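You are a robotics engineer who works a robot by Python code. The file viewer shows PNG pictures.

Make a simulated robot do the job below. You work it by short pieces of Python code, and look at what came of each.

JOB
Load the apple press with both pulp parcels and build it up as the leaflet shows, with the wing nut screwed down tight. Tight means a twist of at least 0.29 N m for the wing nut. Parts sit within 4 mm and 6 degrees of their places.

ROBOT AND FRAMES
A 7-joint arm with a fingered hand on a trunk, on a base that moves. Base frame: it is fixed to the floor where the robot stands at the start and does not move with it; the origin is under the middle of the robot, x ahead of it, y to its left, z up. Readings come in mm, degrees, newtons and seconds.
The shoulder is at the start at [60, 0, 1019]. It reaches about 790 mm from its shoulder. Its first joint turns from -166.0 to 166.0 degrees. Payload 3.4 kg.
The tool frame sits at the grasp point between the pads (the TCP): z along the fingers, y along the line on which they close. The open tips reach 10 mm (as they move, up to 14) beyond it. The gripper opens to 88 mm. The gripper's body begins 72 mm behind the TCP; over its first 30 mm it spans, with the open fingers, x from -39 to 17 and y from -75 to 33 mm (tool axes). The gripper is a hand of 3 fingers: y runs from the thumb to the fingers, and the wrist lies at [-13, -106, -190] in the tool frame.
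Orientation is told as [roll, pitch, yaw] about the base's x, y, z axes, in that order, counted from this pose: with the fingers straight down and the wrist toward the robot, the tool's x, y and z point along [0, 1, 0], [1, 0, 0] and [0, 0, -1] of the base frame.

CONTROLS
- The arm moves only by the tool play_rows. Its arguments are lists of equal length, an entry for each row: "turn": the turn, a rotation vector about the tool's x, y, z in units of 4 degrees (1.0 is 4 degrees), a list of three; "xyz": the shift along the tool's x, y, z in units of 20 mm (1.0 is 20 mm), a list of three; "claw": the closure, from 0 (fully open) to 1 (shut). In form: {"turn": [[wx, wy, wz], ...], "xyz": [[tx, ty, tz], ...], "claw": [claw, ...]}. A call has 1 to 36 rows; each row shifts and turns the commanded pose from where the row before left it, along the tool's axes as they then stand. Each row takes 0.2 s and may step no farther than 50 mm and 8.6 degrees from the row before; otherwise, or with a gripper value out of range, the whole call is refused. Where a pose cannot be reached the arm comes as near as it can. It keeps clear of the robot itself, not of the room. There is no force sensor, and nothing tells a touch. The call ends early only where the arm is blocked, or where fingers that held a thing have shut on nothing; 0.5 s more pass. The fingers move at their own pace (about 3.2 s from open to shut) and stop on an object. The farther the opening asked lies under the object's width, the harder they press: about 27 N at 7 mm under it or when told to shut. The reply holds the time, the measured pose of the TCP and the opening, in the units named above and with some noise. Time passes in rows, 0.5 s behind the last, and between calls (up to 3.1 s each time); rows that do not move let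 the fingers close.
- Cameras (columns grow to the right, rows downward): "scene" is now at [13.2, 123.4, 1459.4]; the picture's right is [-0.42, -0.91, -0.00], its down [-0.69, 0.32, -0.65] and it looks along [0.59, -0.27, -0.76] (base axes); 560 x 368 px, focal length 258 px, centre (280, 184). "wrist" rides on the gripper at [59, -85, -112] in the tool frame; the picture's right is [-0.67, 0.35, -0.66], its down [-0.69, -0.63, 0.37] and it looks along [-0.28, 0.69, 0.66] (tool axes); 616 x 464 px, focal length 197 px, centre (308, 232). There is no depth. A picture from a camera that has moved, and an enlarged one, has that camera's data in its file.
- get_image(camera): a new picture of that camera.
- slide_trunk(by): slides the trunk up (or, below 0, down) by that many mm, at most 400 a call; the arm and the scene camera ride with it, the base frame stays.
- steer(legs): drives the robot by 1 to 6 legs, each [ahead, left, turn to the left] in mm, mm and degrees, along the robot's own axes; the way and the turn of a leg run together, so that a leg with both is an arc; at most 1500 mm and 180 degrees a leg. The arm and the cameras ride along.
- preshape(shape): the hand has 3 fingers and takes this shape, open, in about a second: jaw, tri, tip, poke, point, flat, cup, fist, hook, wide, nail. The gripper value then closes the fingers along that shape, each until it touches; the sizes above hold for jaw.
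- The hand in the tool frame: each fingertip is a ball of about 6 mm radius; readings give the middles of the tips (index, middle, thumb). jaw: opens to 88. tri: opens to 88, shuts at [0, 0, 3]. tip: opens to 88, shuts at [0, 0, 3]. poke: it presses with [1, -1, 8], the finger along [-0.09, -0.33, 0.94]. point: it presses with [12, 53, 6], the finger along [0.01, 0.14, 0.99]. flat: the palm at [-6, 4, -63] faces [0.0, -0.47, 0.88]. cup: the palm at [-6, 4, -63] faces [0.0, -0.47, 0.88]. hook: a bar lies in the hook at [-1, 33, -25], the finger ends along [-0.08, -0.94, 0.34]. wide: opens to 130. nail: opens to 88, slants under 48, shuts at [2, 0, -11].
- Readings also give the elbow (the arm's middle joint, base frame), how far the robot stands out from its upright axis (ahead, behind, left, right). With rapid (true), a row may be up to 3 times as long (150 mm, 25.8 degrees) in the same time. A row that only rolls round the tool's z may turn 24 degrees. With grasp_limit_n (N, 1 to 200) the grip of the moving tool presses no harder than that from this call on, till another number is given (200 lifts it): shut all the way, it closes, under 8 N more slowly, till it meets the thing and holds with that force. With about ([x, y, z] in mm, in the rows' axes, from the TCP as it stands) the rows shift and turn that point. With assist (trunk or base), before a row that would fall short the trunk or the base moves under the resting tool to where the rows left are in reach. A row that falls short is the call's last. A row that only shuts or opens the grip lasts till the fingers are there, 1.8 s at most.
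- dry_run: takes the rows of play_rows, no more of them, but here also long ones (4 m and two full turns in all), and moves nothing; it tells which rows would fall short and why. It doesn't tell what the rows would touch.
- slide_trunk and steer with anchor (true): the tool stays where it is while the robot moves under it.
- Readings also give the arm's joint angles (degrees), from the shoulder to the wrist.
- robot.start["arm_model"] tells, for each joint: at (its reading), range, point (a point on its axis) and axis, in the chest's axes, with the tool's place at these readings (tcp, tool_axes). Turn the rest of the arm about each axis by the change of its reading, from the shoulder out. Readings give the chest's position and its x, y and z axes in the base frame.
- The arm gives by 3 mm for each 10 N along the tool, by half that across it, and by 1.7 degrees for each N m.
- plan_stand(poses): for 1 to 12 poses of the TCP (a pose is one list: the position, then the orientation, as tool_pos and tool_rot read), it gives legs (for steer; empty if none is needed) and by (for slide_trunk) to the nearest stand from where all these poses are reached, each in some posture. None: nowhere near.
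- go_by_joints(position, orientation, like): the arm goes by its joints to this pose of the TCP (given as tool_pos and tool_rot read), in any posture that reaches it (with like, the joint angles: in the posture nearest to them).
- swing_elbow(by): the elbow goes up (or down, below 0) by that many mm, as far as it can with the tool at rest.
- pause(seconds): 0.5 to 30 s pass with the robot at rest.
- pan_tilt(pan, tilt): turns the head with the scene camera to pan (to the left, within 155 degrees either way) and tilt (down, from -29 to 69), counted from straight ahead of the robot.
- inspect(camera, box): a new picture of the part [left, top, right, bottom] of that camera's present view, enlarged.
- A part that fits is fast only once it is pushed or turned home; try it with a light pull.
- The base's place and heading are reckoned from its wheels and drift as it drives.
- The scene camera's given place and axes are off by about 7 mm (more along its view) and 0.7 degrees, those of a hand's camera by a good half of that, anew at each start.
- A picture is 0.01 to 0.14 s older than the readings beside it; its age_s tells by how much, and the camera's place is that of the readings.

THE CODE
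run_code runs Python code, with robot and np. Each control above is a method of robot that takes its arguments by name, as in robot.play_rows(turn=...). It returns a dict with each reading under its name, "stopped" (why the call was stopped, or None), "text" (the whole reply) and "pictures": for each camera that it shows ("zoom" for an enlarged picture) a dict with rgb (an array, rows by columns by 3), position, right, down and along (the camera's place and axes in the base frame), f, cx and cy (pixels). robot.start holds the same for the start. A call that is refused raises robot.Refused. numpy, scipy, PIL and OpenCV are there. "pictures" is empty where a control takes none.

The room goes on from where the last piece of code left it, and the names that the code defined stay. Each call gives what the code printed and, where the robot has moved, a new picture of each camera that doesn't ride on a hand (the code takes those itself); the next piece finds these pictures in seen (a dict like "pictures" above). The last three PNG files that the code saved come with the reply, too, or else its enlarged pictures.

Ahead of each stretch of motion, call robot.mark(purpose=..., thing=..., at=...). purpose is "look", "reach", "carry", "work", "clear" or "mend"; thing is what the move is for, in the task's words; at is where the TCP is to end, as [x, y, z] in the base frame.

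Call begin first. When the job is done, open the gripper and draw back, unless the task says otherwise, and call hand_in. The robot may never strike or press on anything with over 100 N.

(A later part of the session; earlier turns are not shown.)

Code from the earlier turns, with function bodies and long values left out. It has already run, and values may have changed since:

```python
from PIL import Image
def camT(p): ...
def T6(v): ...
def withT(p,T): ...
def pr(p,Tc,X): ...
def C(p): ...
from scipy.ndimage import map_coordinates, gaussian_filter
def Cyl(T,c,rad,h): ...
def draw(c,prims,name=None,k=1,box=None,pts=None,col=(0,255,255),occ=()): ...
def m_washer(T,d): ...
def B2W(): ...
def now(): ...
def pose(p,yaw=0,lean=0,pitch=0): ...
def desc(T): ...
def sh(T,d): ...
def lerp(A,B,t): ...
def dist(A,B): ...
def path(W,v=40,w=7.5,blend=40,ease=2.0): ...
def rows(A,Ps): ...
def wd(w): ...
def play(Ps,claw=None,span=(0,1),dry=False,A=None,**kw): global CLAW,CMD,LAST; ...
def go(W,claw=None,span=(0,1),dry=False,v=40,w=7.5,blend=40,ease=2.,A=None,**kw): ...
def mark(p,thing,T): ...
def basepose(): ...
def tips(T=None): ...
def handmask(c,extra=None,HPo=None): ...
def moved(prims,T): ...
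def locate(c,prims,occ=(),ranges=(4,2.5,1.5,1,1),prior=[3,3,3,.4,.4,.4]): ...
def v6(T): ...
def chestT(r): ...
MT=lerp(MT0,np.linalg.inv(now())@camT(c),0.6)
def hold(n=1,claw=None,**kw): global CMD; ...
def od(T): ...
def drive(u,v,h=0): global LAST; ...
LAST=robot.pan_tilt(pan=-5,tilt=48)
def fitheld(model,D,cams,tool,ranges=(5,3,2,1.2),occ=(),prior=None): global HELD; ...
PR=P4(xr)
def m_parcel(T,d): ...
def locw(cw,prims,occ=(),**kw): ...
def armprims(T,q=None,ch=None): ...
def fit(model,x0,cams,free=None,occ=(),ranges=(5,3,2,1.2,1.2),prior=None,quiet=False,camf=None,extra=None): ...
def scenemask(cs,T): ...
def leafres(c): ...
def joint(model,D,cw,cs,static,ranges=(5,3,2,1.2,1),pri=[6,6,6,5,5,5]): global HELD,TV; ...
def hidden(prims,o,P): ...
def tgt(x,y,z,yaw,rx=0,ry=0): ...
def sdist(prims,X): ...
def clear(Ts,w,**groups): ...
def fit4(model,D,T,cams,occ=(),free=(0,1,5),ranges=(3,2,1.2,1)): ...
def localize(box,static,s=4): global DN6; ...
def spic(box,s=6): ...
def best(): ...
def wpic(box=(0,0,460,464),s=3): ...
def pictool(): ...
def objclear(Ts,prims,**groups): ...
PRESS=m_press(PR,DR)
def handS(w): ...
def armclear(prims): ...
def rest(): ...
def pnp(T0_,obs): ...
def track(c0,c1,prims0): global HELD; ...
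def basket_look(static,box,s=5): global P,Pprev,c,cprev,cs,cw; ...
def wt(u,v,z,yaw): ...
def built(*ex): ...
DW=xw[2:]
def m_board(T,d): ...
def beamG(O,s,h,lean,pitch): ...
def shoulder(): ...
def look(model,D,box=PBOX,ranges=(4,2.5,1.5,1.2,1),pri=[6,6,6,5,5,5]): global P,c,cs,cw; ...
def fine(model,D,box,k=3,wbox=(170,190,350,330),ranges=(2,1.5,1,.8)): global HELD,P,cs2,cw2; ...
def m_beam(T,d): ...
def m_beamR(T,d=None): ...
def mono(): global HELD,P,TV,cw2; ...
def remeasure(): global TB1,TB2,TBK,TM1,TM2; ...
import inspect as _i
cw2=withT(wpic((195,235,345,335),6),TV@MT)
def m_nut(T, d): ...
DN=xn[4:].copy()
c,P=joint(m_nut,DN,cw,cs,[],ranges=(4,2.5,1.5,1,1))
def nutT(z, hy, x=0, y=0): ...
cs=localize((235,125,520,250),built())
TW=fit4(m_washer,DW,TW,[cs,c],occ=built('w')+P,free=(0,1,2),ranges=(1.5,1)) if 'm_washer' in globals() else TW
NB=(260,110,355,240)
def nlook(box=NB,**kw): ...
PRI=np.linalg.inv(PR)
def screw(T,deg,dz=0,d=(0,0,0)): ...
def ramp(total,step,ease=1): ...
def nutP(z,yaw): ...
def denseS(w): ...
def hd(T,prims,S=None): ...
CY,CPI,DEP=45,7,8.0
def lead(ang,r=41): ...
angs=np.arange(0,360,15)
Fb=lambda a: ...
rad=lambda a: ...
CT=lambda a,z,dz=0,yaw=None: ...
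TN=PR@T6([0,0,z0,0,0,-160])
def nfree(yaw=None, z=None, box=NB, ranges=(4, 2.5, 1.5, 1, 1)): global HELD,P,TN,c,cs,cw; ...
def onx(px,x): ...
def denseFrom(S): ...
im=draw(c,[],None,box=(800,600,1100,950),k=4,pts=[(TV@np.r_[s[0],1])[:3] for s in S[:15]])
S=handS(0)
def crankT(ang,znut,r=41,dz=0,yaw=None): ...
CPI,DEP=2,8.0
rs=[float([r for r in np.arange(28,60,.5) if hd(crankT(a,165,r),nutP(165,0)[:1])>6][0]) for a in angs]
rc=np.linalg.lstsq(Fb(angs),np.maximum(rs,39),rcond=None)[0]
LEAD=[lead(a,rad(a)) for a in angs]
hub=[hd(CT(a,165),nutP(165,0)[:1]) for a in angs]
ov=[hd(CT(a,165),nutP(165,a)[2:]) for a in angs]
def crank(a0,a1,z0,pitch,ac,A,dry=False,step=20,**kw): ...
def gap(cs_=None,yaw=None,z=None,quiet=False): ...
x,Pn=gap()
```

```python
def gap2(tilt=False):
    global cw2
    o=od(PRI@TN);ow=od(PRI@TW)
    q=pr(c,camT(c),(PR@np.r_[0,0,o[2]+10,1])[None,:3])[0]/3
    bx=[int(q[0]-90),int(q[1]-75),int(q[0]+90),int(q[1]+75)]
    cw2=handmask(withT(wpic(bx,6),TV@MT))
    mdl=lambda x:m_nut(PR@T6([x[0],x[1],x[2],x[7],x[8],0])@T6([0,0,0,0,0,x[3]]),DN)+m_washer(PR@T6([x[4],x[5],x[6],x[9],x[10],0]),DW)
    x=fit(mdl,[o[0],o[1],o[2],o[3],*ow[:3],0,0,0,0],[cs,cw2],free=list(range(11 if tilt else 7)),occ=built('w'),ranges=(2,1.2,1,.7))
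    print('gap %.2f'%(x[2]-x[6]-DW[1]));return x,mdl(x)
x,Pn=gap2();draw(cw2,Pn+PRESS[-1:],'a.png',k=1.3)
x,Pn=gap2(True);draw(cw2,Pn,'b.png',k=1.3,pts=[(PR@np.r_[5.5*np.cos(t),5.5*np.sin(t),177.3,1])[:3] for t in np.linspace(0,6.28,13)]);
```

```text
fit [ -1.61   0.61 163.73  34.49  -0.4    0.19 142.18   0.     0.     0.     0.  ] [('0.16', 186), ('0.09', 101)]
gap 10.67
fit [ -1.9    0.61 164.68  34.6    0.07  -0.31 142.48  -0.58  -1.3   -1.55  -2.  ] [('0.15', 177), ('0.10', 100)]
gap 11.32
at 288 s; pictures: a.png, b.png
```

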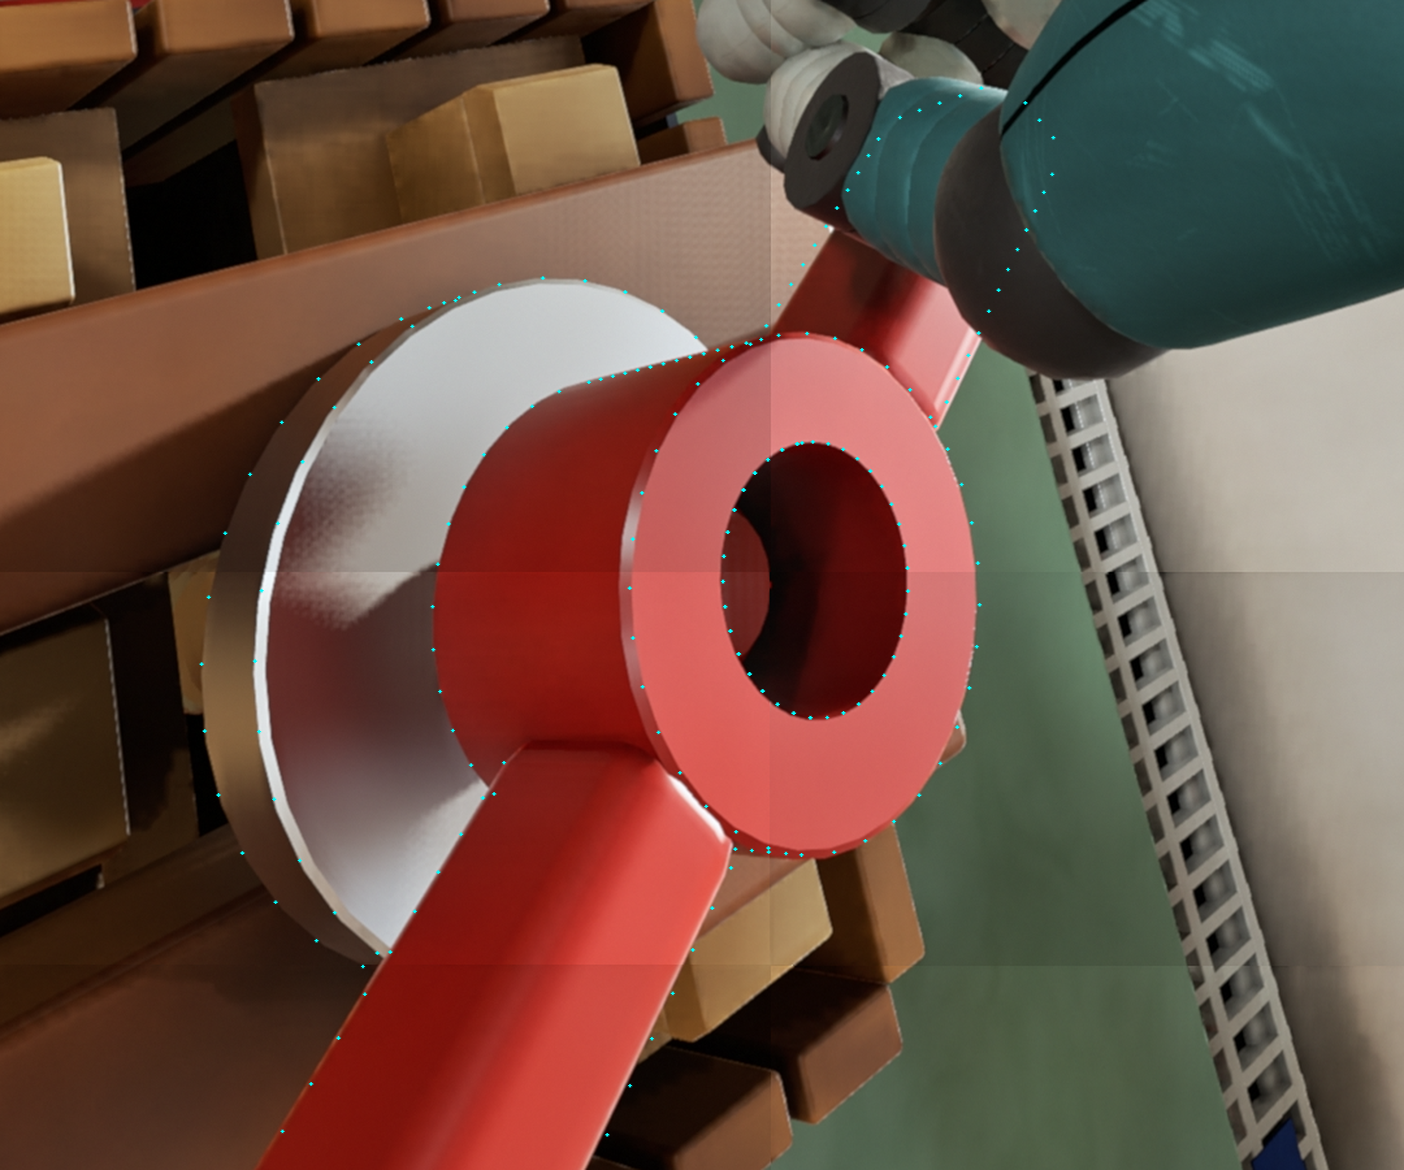

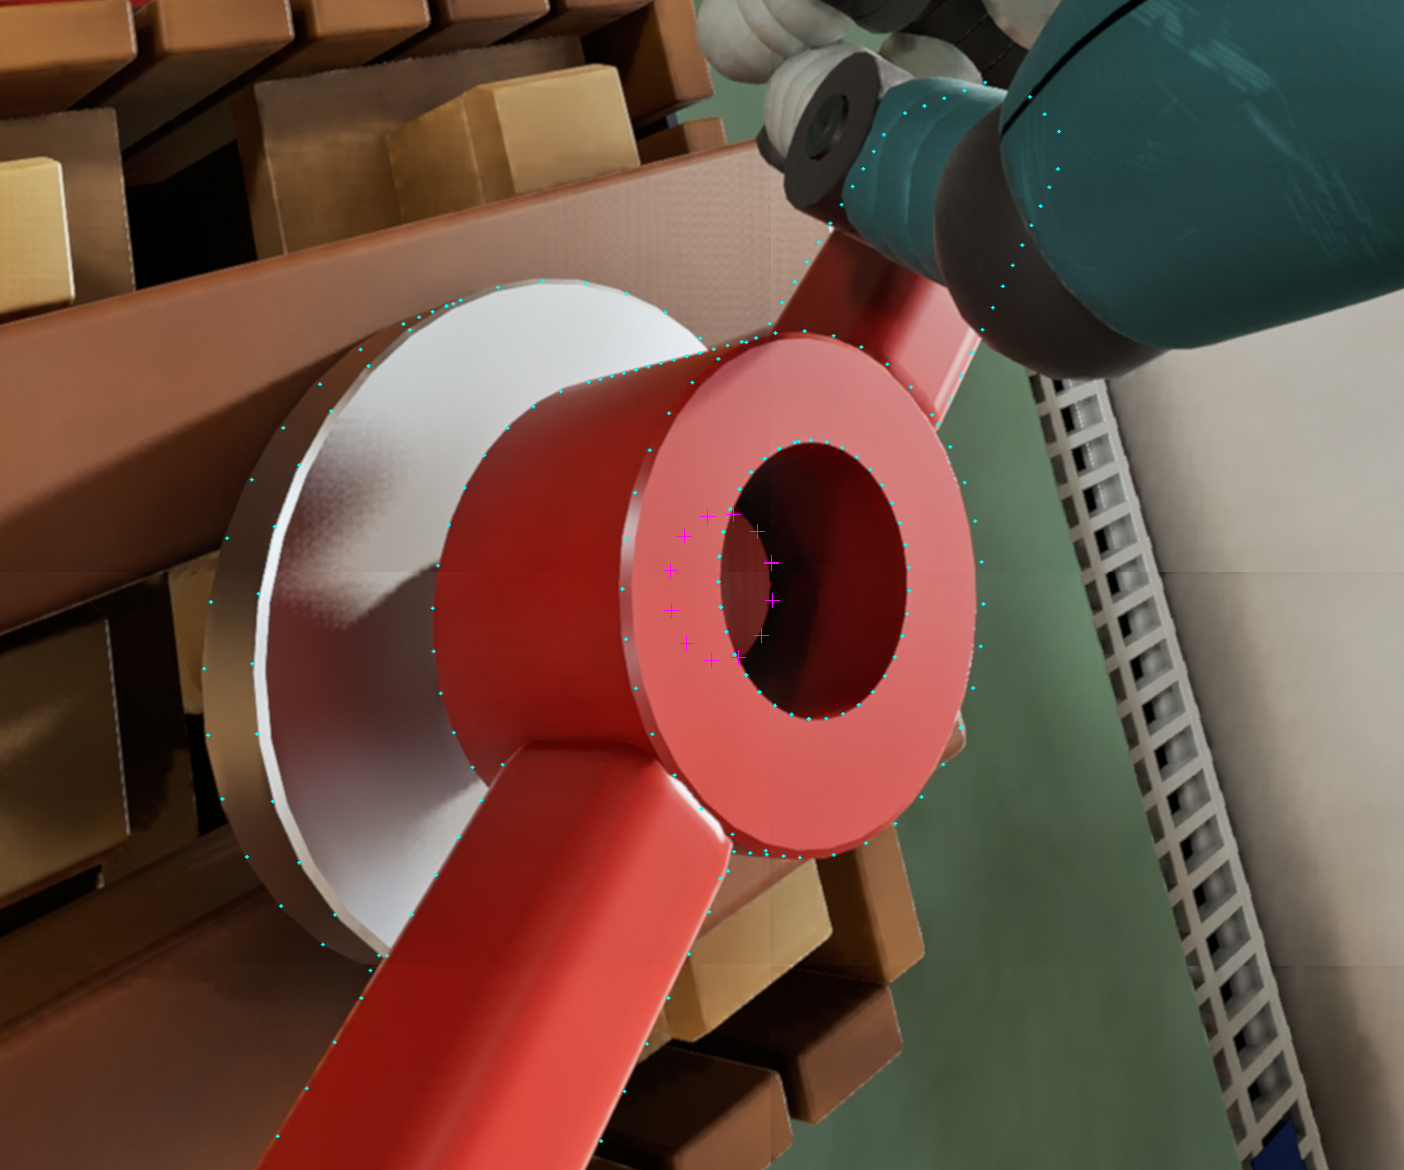

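```python
a0,a1=-660,-1200
r=crank(a0,a1,163.2,5,a0,TV,dry=True)
if 'every row' in r['text']:
    crank(a0,a1,163.2,5,a0,TV)
    wy=a1-np.interp(a1%360,angs,LEAD,period=360);print('expect yaw',wy,wy%360)
    nfree(wy,163-5*(-685.5-wy)/360,ranges=(6,4,2.5,1.5,1,1))
    x,Pn=gap();draw(cs,[],'a.png',box=(190,190,410,410),k=5)
    x,Pn=gap2();draw(cw2,Pn,'b.png',k=1.3)
```

```text
29 rows: every row is in reach
fingertips at the last pose, as now bent (base frame): [[650.0, 170.0, 1012.0], [659.0, 155.0, 1012.0], [651.0, 160.0, 1016.0]]
29 rows t 294.9 at [ 579.47  323.44 1016.1    45.39    0.3     1.7 ] err [ 0.72 -1.29  1.25] 0.58 w 0.0 q [-10.6, 14.9, -29.1, 94.7, 48.1, 61.4, -82.3]
expect yaw -1229.5 210.5
fit [-0.18 -0.51 -1.46  0.02 -0.21  0.05 -1.04  0.66  1.14 -0.32  0.14 -3.83] [('0.21', 1295), ('0.20', 1889)]
tool [ 579.35  324.3  1015.54   45.25   -0.06    1.6 ] read [ 579.47  323.44 1016.1    45.39    0.3     1.7 ] 
obj [ 599.27  359.23  993.05 -144.25    0.1    -0.34] in press [  -1.16    0.61  155.95 -145.73    0.1    -0.34]
cmd [ 578.75  324.73 1014.85   45.      0.      2.  ] [[5.8, -2.0, 0.6], [-8.8, 2.3, 3.6], [-1.8, 0.0, -0.3]]
fit [ 154.91 -145.73  141.25    0.23    0.25] [('0.21', 147)]
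nut z 154.91 yaw -145.73 washer top 152.14 gap 2.77
fit [  -1.56    0.53  156.24 -145.45   -0.05    0.28  141.35    0.      0.      0.      0.  ] [('0.21', 148), ('0.10', 130)]
gap 4.01
at 295 s; pictures: scene, a.png, b.png
```

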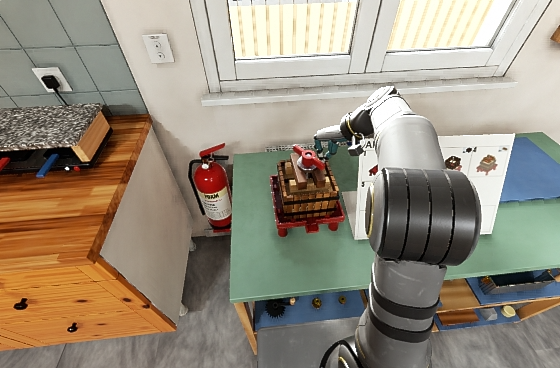

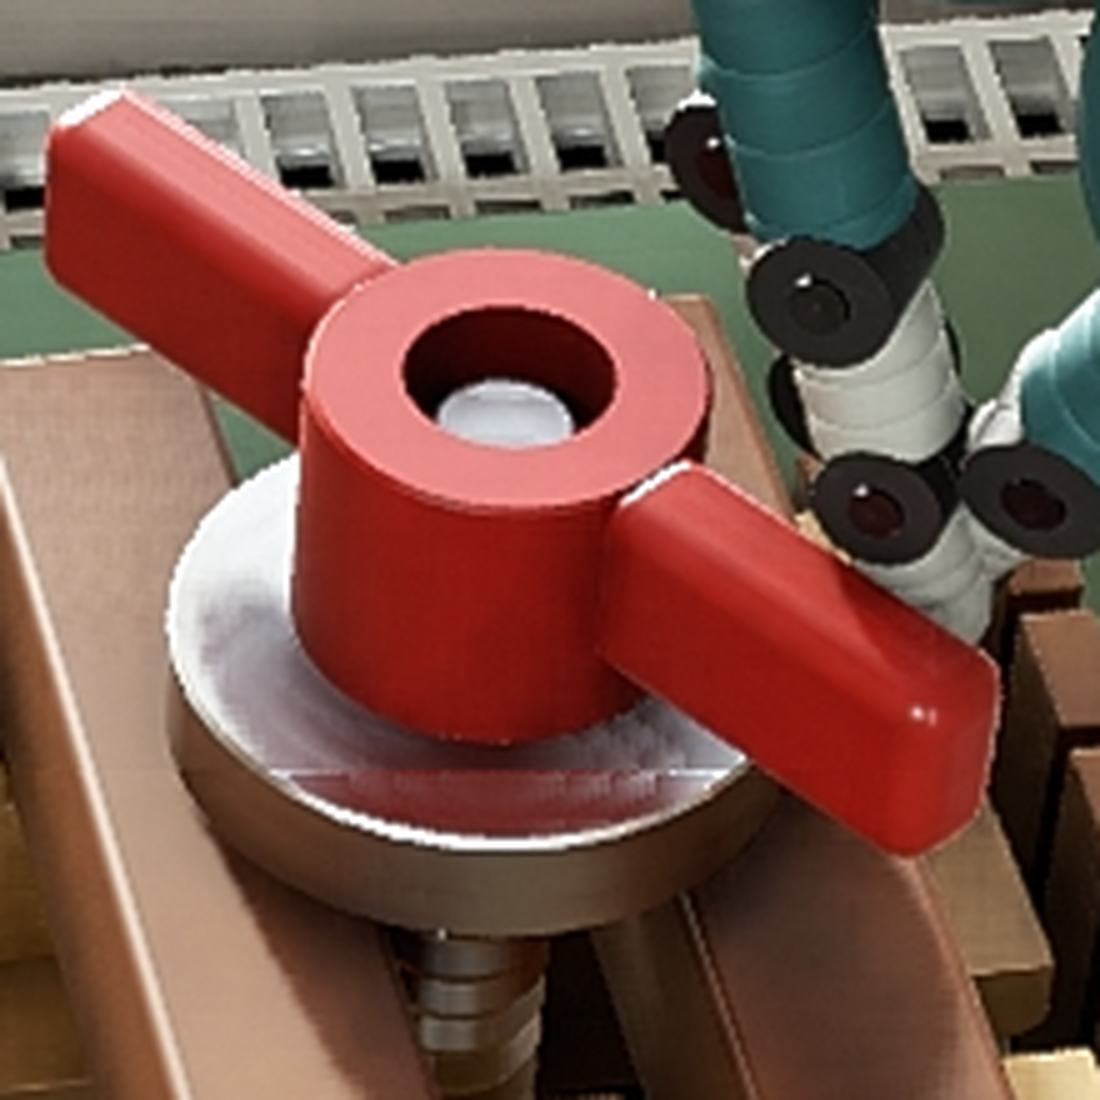

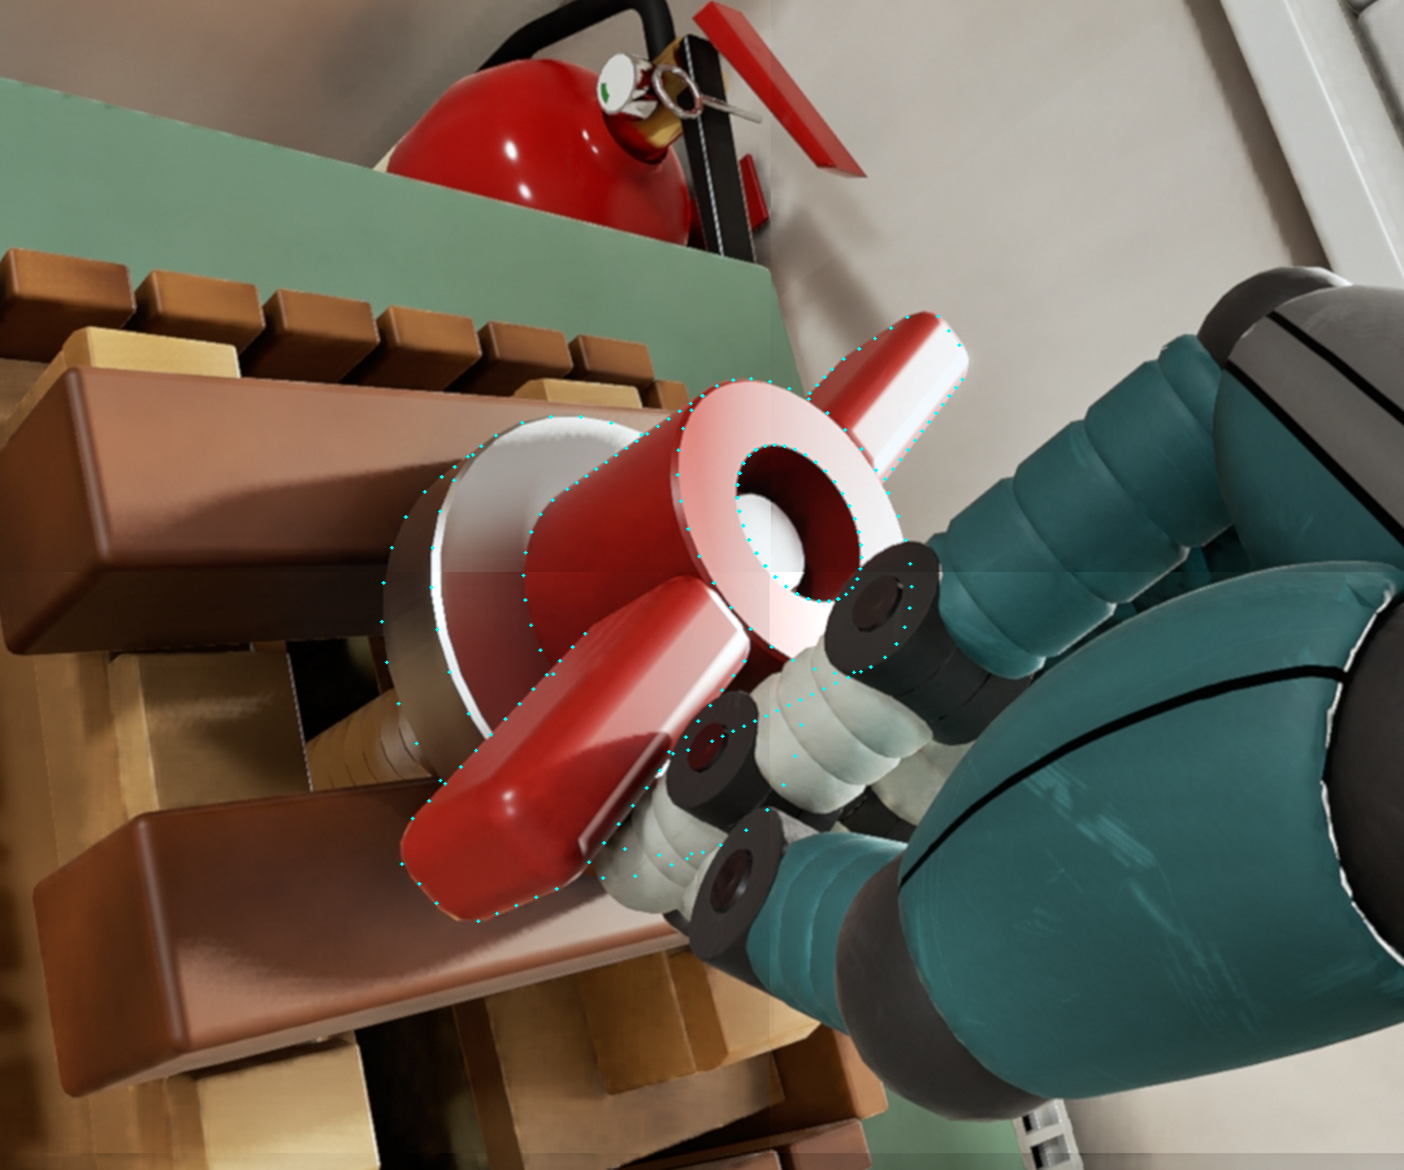

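```python
def prof(cam,r,z0,z1,x=0,y=0):
    # colour profile down the camera-facing line of a cylinder of radius r about the spindle axis
    Tc=camT(cam);cp=(PRI@Tc)[:3,3];a0=np.arctan2(cp[1],cp[0]);zs=np.arange(z0,z1,.05);out=0
    for a in a0+np.radians(np.linspace(-32,-4,15)):
        X=np.c_[np.full_like(zs,x+r*np.cos(a)),np.full_like(zs,y+r*np.sin(a)),zs,np.ones_like(zs)]@PR.T;q=pr(cam,Tc,X[:,:3])-.5
        out=out+np.stack([map_coordinates(cam['rgb'][...,k].astype(float),[q[:,1],q[:,0]],order=1) for k in range(3)],-1)/15
    g=np.linalg.norm(out[6:]-out[:-6],axis=1);zz=zs[3:-3]
    pk=[(round(float(zz[i]),2),int(g[i])) for i in range(4,len(g)-4) if g[i]==g[i-4:i+5].max() and g[i]>6]
    return 'elev %.1f'%np.degrees(np.arctan2(cp[2]-(z0+z1)/2,np.hypot(*cp[:2])-r)),pk
for nm,cam in [('scene',cs),('wrist',cw2)]:
    print(nm,'hub',prof(cam,18,151,186,0,.25));print(nm,'washer',prof(cam,29,138,157,0,.25))
mdl=lambda x:[Cyl(PR,[x[0],x[1],x[2]],x[3],.01)]
print('hole',fit(mdl,[-1.2,.5,184,9.4],[cs,cw2],ranges=(1,.7,.5)))
pts=[(PR@np.r_[r*np.cos(t),r*np.sin(t)+.25,z,1])[:3] for r,z in [(18,155.3),(29,152.3),(5.5,177.3)] for t in np.linspace(1.57,4.7,9)]
draw(cs,[],'a.png',box=(190,190,410,410),k=5,pts=pts);draw(cw2,[],'b.png',box=(250,250,750,700),k=2.5,pts=pts);
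```

```text
scene hub ('elev 42.2', [(154.95, 10), (181.9, 27), (183.1, 57)])
scene washer ('elev 44.1', [(141.45, 18), (151.2, 7), (152.1, 103), (153.7, 96), (155.0, 7)])
wrist hub ('elev 45.6', [(155.1, 8), (181.95, 41), (183.25, 84)])
wrist washer ('elev 52.9', [(139.05, 6), (141.6, 20), (152.35, 151), (154.15, 147)])
fit [ -1.54   0.5  184.     9.38] [('0.12', 8), ('0.02', 16)]
hole [ -1.54   0.5  184.     9.38]
at 295 s; pictures: a.png, b.png
```

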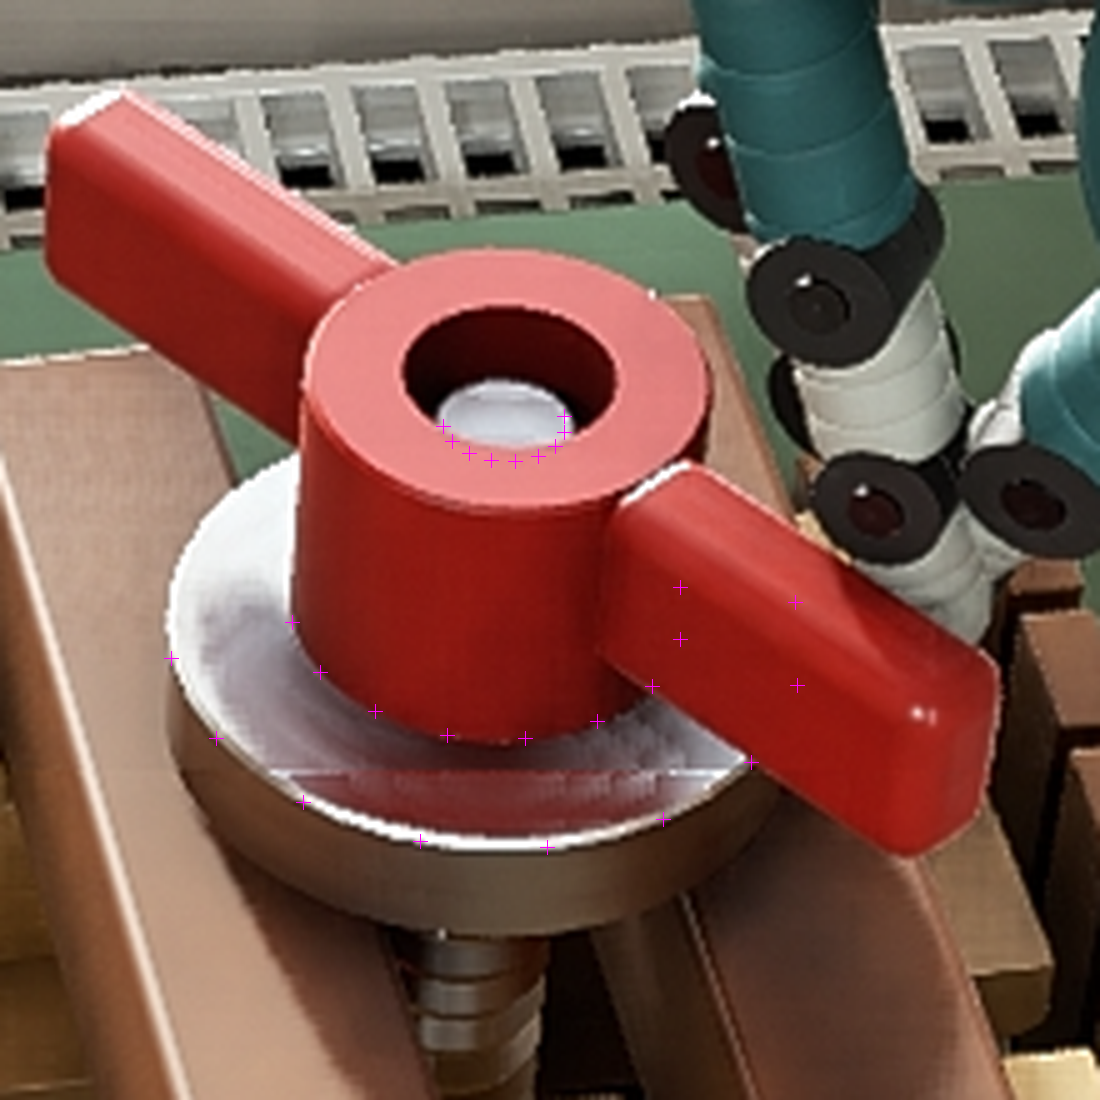

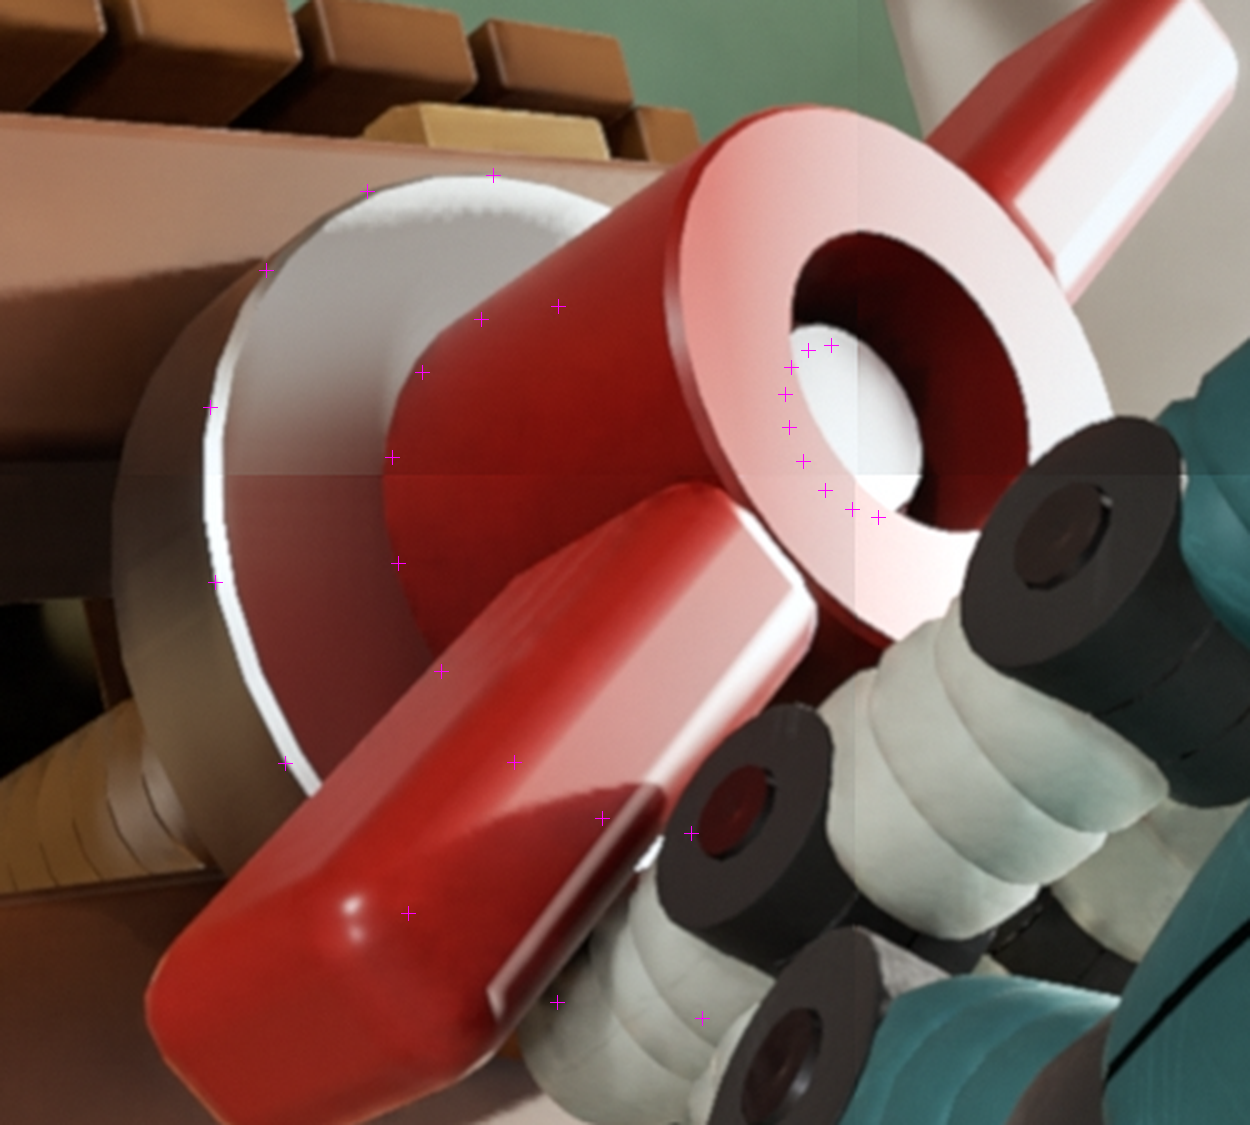

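```python
a0,a1=-1200,-1260;zn=155.6
aa=a0+(a1-a0)*ramp(a1-a0,18,1)
Ps=[CT(a,zn-5*(a0-a)/360) for a in aa]
mark('work','wing nut',Ps[-1]);play(Ps,A=TV)
AX=PR@T6([-.9,.4,0,0,0,0]);AXI=np.linalg.inv(AX)
def screw(T,deg,dz=0,d=(0,0,0)): return sh(AX@T6([0,0,dz,0,0,-deg])@AXI@T,d)
G=pose((AX@np.r_[0,0,154.6+21,1])[:3],93)@T6([1.6,.6,0,0,0,0])
A=CMD.copy();U=sh(crankT(a1+6,zn-.8,42),[0,0,23])
Ps=path([A,U,sh(G,[0,0,24])],[10,5],6,[8],1.)
mark('reach','wing nut',G)
play(Ps,[1,1]+[float(np.interp(i,[1,9],[1,wd(52)])) for i in range(2,len(Ps))],A=A)
nfree(154,155,ranges=(6,4,2.5,1.5,1,1));x,Pn=gap()
clear([sh(G,[0,0,z]) for z in (20,10,0)],52,nut=P,stack=built());clear([G],30,wings=P[2:])
```

```text
5 rows t 296.5 at [ 555.12  359.87 1013.9    44.79    0.3     2.  ] err [-0.25 -0.39 -0.02] 0.36 w 0.0 q [-15.2, 7.1, -27.1, 103.9, 44.7, 54.7, -78.0]
12 rows t 299.4 at [ 597.86  360.11 1036.7    92.88    0.      0.4 ] err [-0.05  0.56 -0.  ] 0.42 w 50.4 q [-0.8, 38.8, -19.2, 54.6, 47.6, 99.3, -105.6]
fit [-0.88  0.4   0.09  0.24  0.23  0.02  1.47  0.12  0.62  0.14  0.22 -1.03] [('0.26', 1517), ('0.21', 1898)]
tool [ 598.93  359.19 1036.17   92.8     0.14    0.07] read [ 597.86  360.11 1036.7    92.88    0.      0.4 ] 
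obj [599.5  358.88 991.39 156.49  -0.4    0.42] in press [ -0.94   0.25 154.28 155.01  -0.39   0.43]
cmd [ 597.91  359.55 1036.7    93.      0.     -0.  ] [[4.7, 32.3, 4.6], [-10.6, 31.4, 3.2], [-0.8, -32.9, 2.4]]
fit [153.47 154.94 141.31   0.08   0.13] [('0.15', 202)]
nut z 153.47 yaw 154.94 washer top 152.19 gap 1.28
  clear nut 7.1 row 2 (0, -32.0, 3)
  clear stack 13.0 row 2 (0, -32.0, 3)
  clear wings 4.8 row 0 (4.5, 21.0, 3.5)
at 299 s; pictures: scene, a.png, b.png
```

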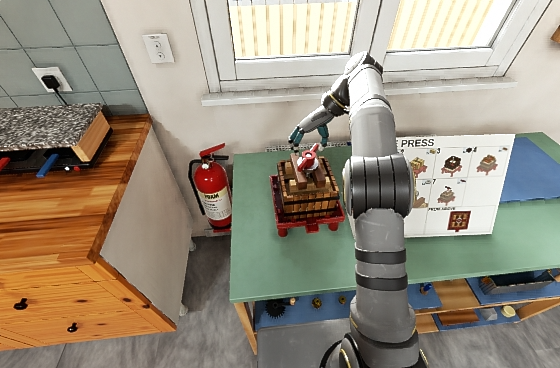

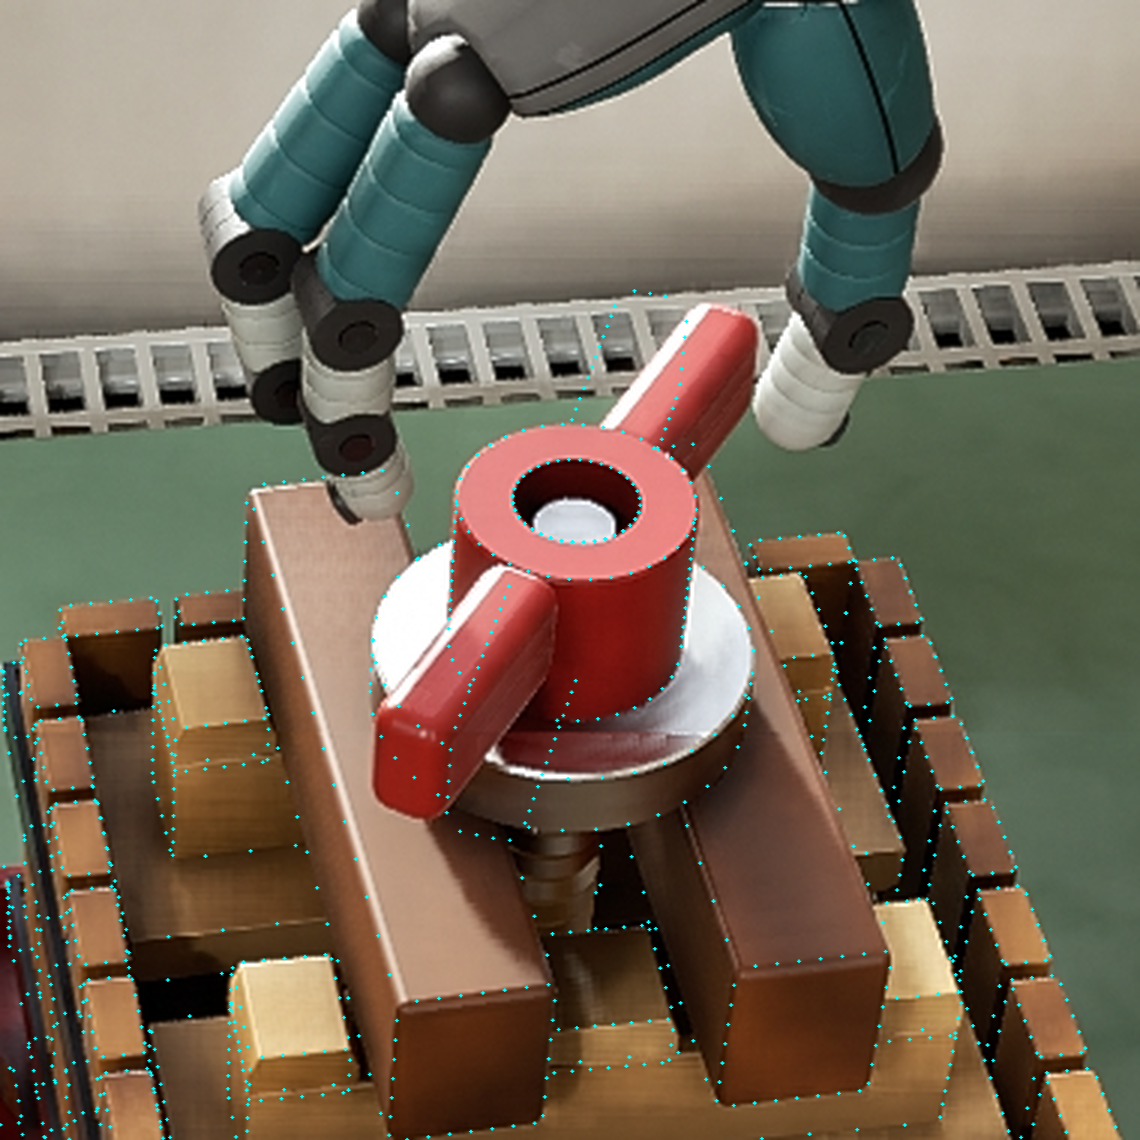

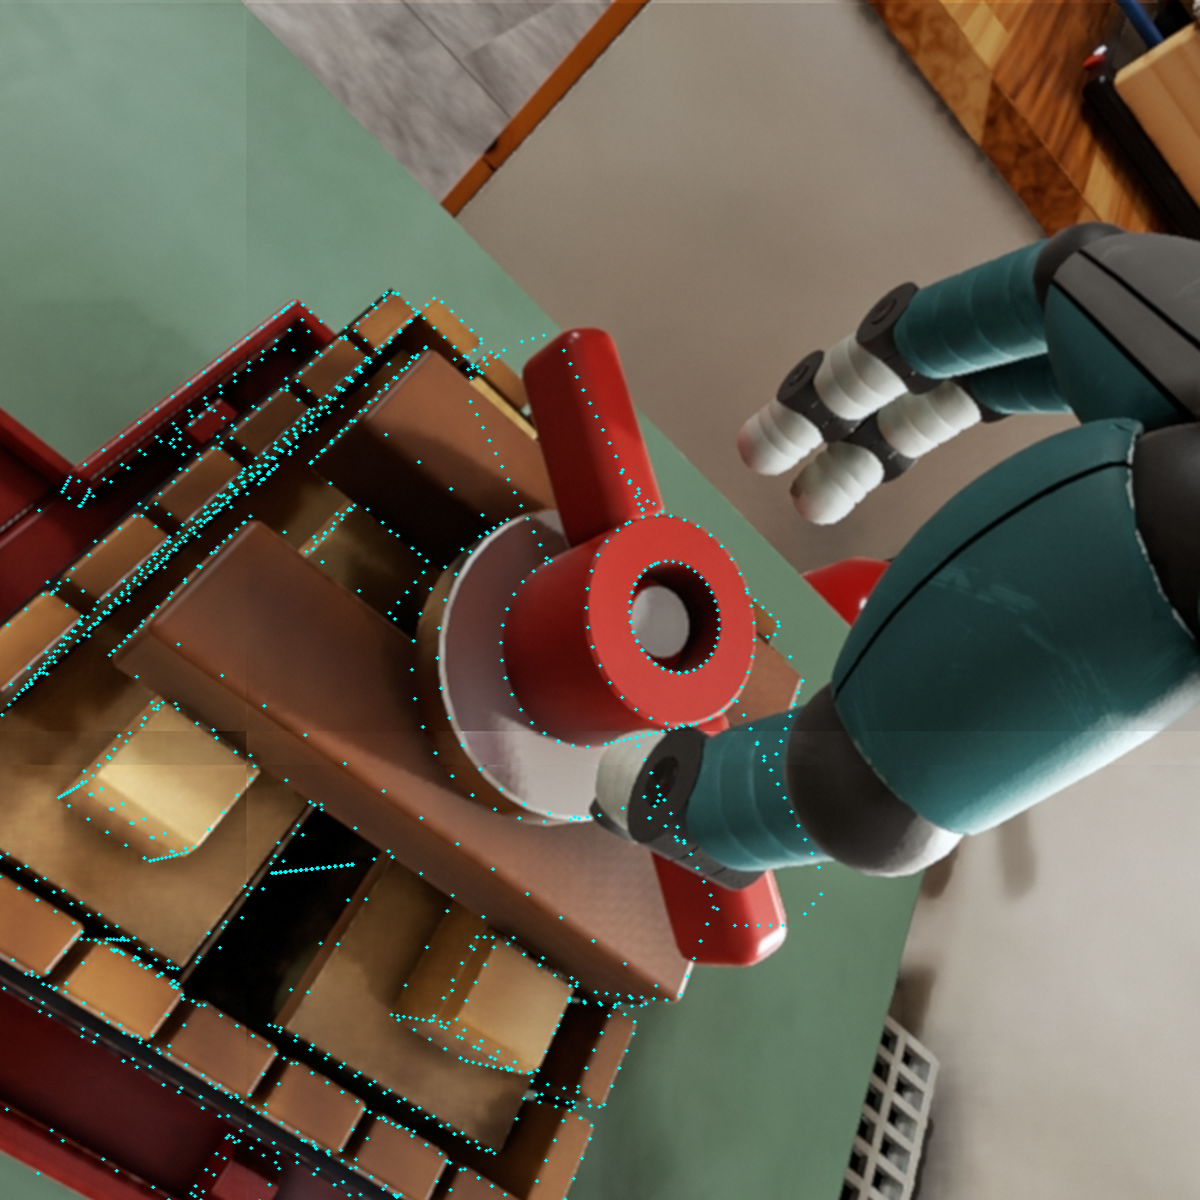

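```python
nfree(142,154.3,ranges=(4,2.5,1.5,1,1));x,Pn=gap()
print(prof(cs,18,150,186,0,.15),prof(cs,29,138,157,0,.15))
wy=od(TN)[3];G=pose((AX@np.r_[0,0,154.2+21,1])[:3],wy-180+116)@T6([1.6,.6,0,0,0,0]);print(desc(G))
Ps=path([TV,screw(G,-2,10),G],10,8,5,1.)
clear(Ps,52,nut=P,stack=built());clear([G],30,wings=P[2:])
```

```text
fit [-0.86  0.41  0.09  0.24  0.22  0.02  1.5   0.23 -0.12  0.14  0.02 -0.29] [('0.25', 1546), ('0.21', 1921)]
tool [ 598.92  359.2  1036.16   92.8     0.13    0.07] read [ 597.86  360.11 1036.7    92.88    0.      0.4 ] 
obj [599.61 358.97 991.44 143.75  -0.39   0.22] in press [ -0.83   0.34 154.34 142.27  -0.38   0.23]
cmd [ 597.91  359.55 1036.7    93.      0.     -0.  ] [[4.7, 32.3, 4.6], [-10.6, 31.4, 3.2], [-0.8, -32.9, 2.4]]
fit [153.57 142.36 141.25   0.23   0.17] [('0.15', 224)]
nut z 153.57 yaw 142.36 washer top 152.13 gap 1.44
('elev 42.3', [(180.7, 31), (181.4, 56), (182.05, 51)]) ('elev 44.1', [(141.35, 17), (152.05, 43), (153.85, 28)])
[ 598.07  359.91 1012.3    79.75    0.     -0.  ]
  clear nut 7.2 row 3 (0, -32.0, 3)
  clear stack 12.7 row 3 (0, -32.0, 3)
  clear wings 4.9 row 0 (4.5, 21.0, 3.5)
at 299 s; pictures: a.png, b.png
```

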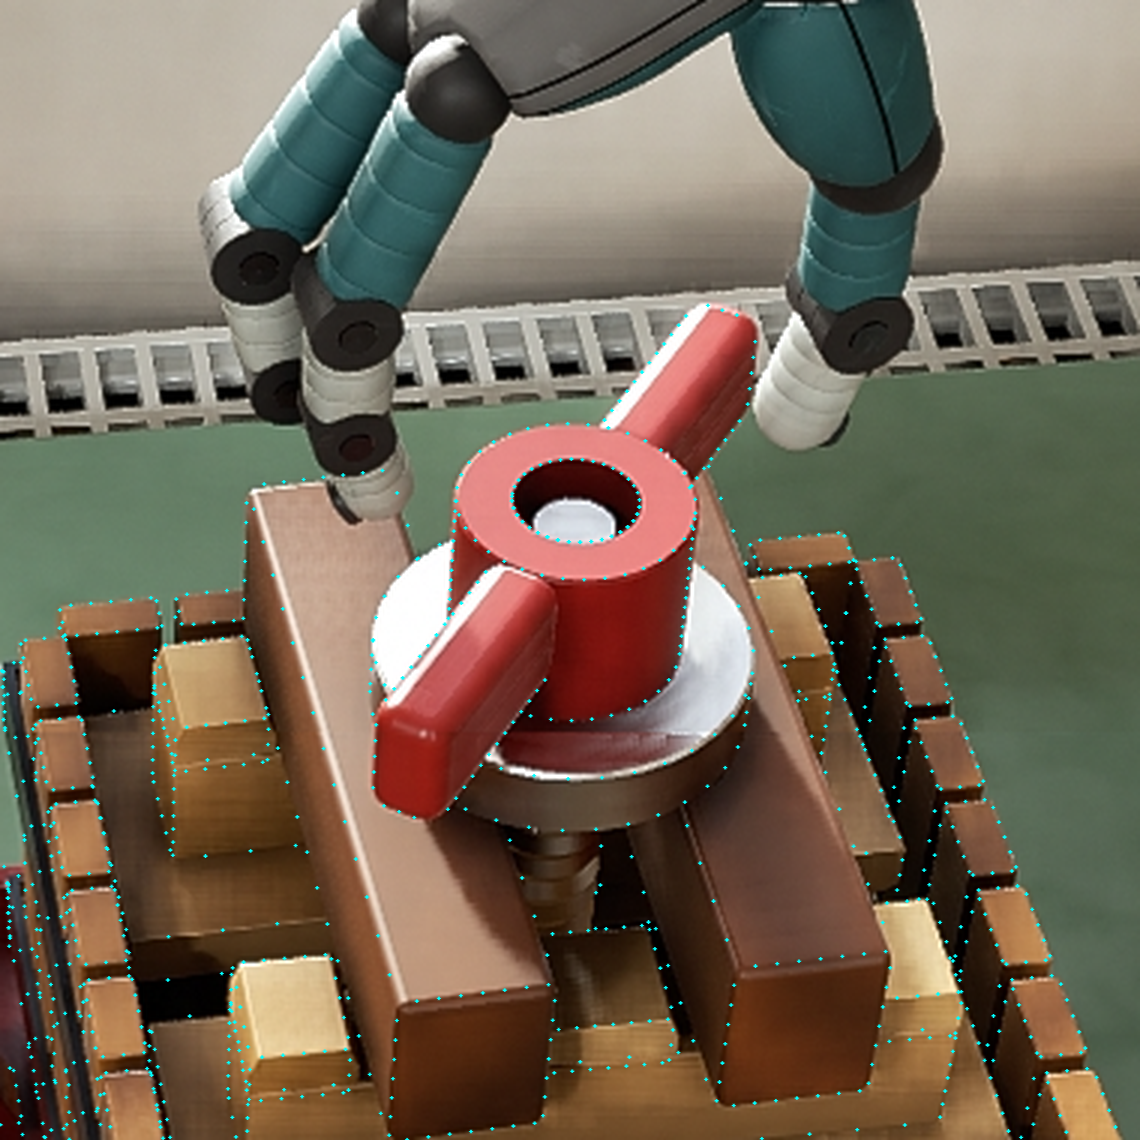

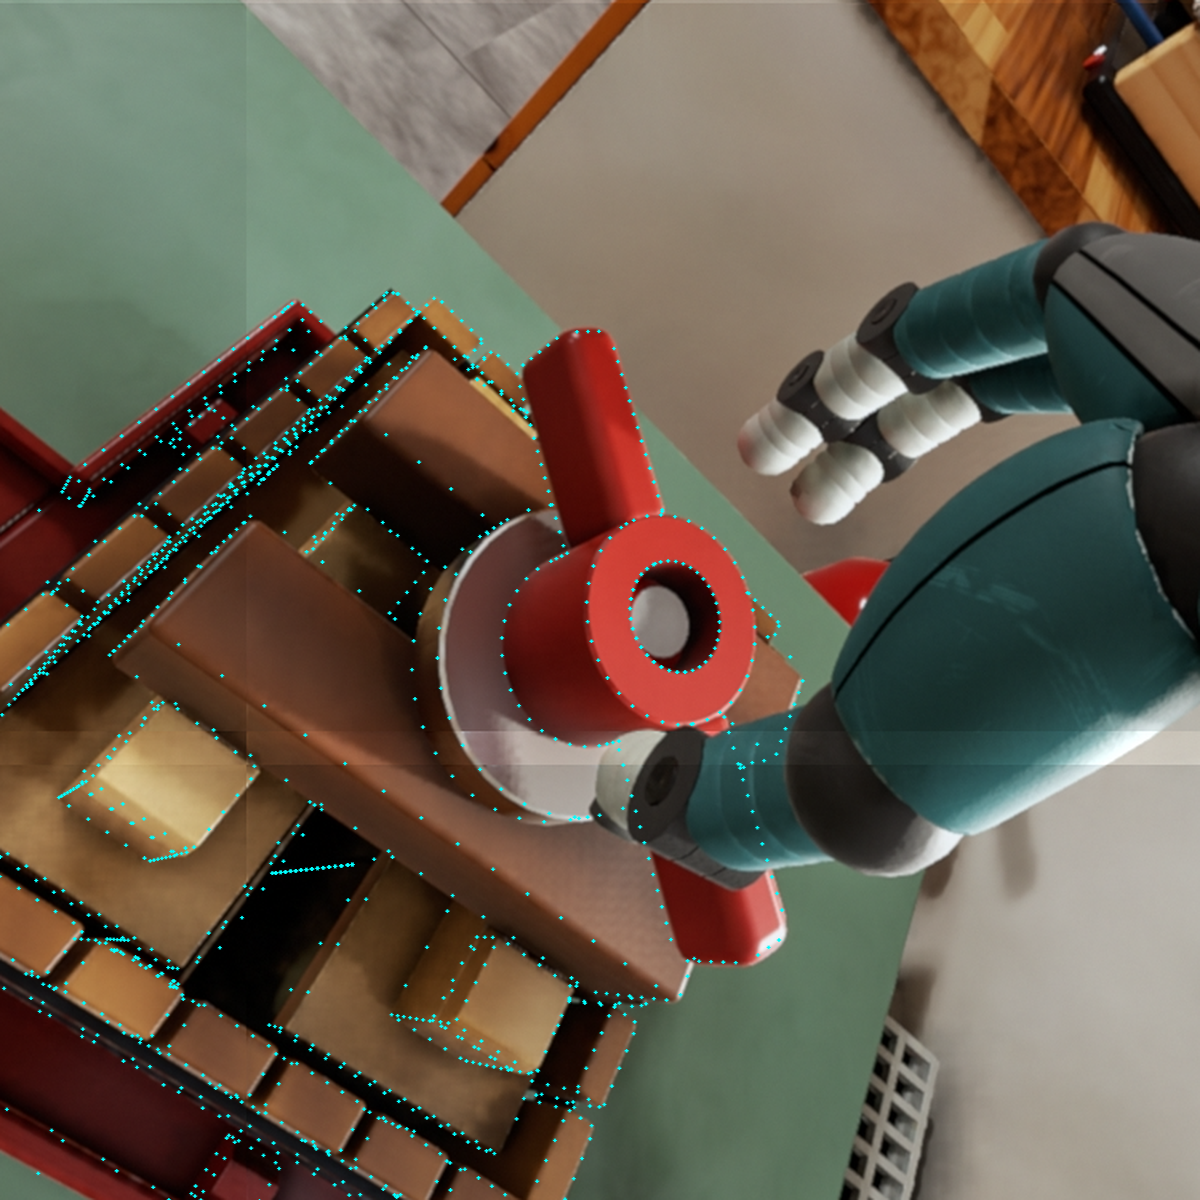

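```python
mark('reach','wing nut',G)
play(Ps,A=TV);play([G],[1],A=G,grasp_limit_n=20)
TL=[]
def avgyaw(n=12):
    a=np.array([desc(pictool()) for _ in range(n)]);return a.mean(0),a.std(0)
def findyaw(cam,z,lo,hi):
    im=cam['rgb'].astype(float);red=((im[...,0]>1.6*im[...,1])&(im[...,0]>1.6*im[...,2])&(im[...,0]>70))*1.;Tc=camT(cam);sc=[]
    g=np.array([[s*r,y,zz,1] for s in(-1,1) for r in np.linspace(24,52,8) for y in(-5,0,5) for zz in(10,18,26)])
    ys=np.arange(lo,hi,.5)
    for y in ys:
        q=pr(cam,Tc,(g@(AX@T6([0,0,z,0,0,y])).T)[:,:3]);sc.append(map_coordinates(red,[q[:,1],q[:,0]],order=0).mean())
    return ys,np.convolve(sc,np.ones(5)/5,'same')
def tlook():
    o=od(PRI@TN);s_=spic(NB);w_=wpic();ys,a=findyaw(s_,o[2],o[3]-90,o[3]+20);_,b=findyaw(w_,o[2],o[3]-90,o[3]+20)
    nfree(ys[(a+b).argmax()],o[2]);m,s=avgyaw();o=od(PRI@TN)
    TL.append([desc(CMD)[3],desc(TV)[3]-desc(CMD)[3],m[3]-desc(CMD)[3],o[3],(desc(TV)[3]-od(TN)[3])%180,o[2],LAST['gripper_width']])
    print('cmd yaw, give(vision), give(reading), nut yaw, hand-nut, z, width');print(np.array(TL),'sd',s[3])
tlook()
C0=CMD.copy();mark('work','wing nut',screw(C0,45,-.6))
play([screw(C0,45*t,-.6*t) for t in ramp(45,7)],A=C0)
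tlook()
```

```text
4 rows t 300.5 at [ 597.32  359.84 1013.3    79.88    0.1     0.4 ] err [-0.75 -0.07  1.  ] 0.43 w 50.3 q [-6.1, 32.6, -24.5, 70.0, 50.1, 86.8, -102.0]
1 rows t 302.3 at [ 597.06  359.65 1013.     79.88    0.1     0.4 ] err [-1.01 -0.25  0.7 ] 0.43 w 27.7 q [-6.1, 32.5, -24.6, 70.2, 50.1, 86.7, -102.0]
fit [-0.78 -0.64  0.91  0.33 -0.2   0.16  2.21  0.71 -1.29 -0.27 -0.05 -2.2 ] [('0.24', 1556), ('0.21', 1796)]
tool [ 596.89  360.09 1012.1    79.67   -0.12   -0.07] read [ 597.06  359.65 1013.     79.88    0.1     0.4 ] 
obj [599.21 359.11 991.83 143.79  -0.1   -0.24] in press [ -1.22   0.48 154.73 142.31  -0.1   -0.24]
cmd [ 598.07  359.91 1012.3    79.75    0.     -0.  ] [[4.2, 18.4, 4.0], [-8.6, 18.8, 2.8], [0.4, -22.1, 1.9]]
cmd yaw, give(vision), give(reading), nut yaw, hand-nut, z, width
[[ 79.75  -0.08   0.08 142.31 115.88 154.73  27.7 ]] sd 0.0
8 rows t 304.4 at [ 597.06  361.01 1011.3    34.98    0.2     0.1 ] err [-2.06  0.32 -0.4 ] 0.32 w 25.9 q [-20.3, 14.7, -31.2, 95.4, 43.1, 51.1, -65.1]
fit [-0.26  1.44  1.06 -0.08 -0.24  0.07  1.31 -1.86 -0.26 -0.87  0.06  0.06] [('0.17', 1292), ('0.21', 1873)]
tool [ 597.92  361.85 1011.95   34.74   -0.04    0.16] read [ 597.06  361.01 1011.3    34.98    0.2     0.1 ] 
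obj [599.81 359.42 991.07 100.66   0.4   -0.88] in press [ -0.61   0.78 153.97  99.18   0.37  -0.89]
cmd [ 599.12  360.69 1011.7    34.75    0.     -0.  ] [[4.2, 18.4, 4.0], [-8.6, 18.8, 2.8], [0.4, -22.1, 1.9]]
cmd yaw, give(vision), give(reading), nut yaw, hand-nut, z, width
[[ 79.75  -0.08   0.08 142.31 115.88 154.73  27.7 ]
 [ 34.75  -0.01   0.06  99.18 114.08 153.97  25.9 ]] sd 0.0
at 304 s; pictures: scene, a.png, b.png
```

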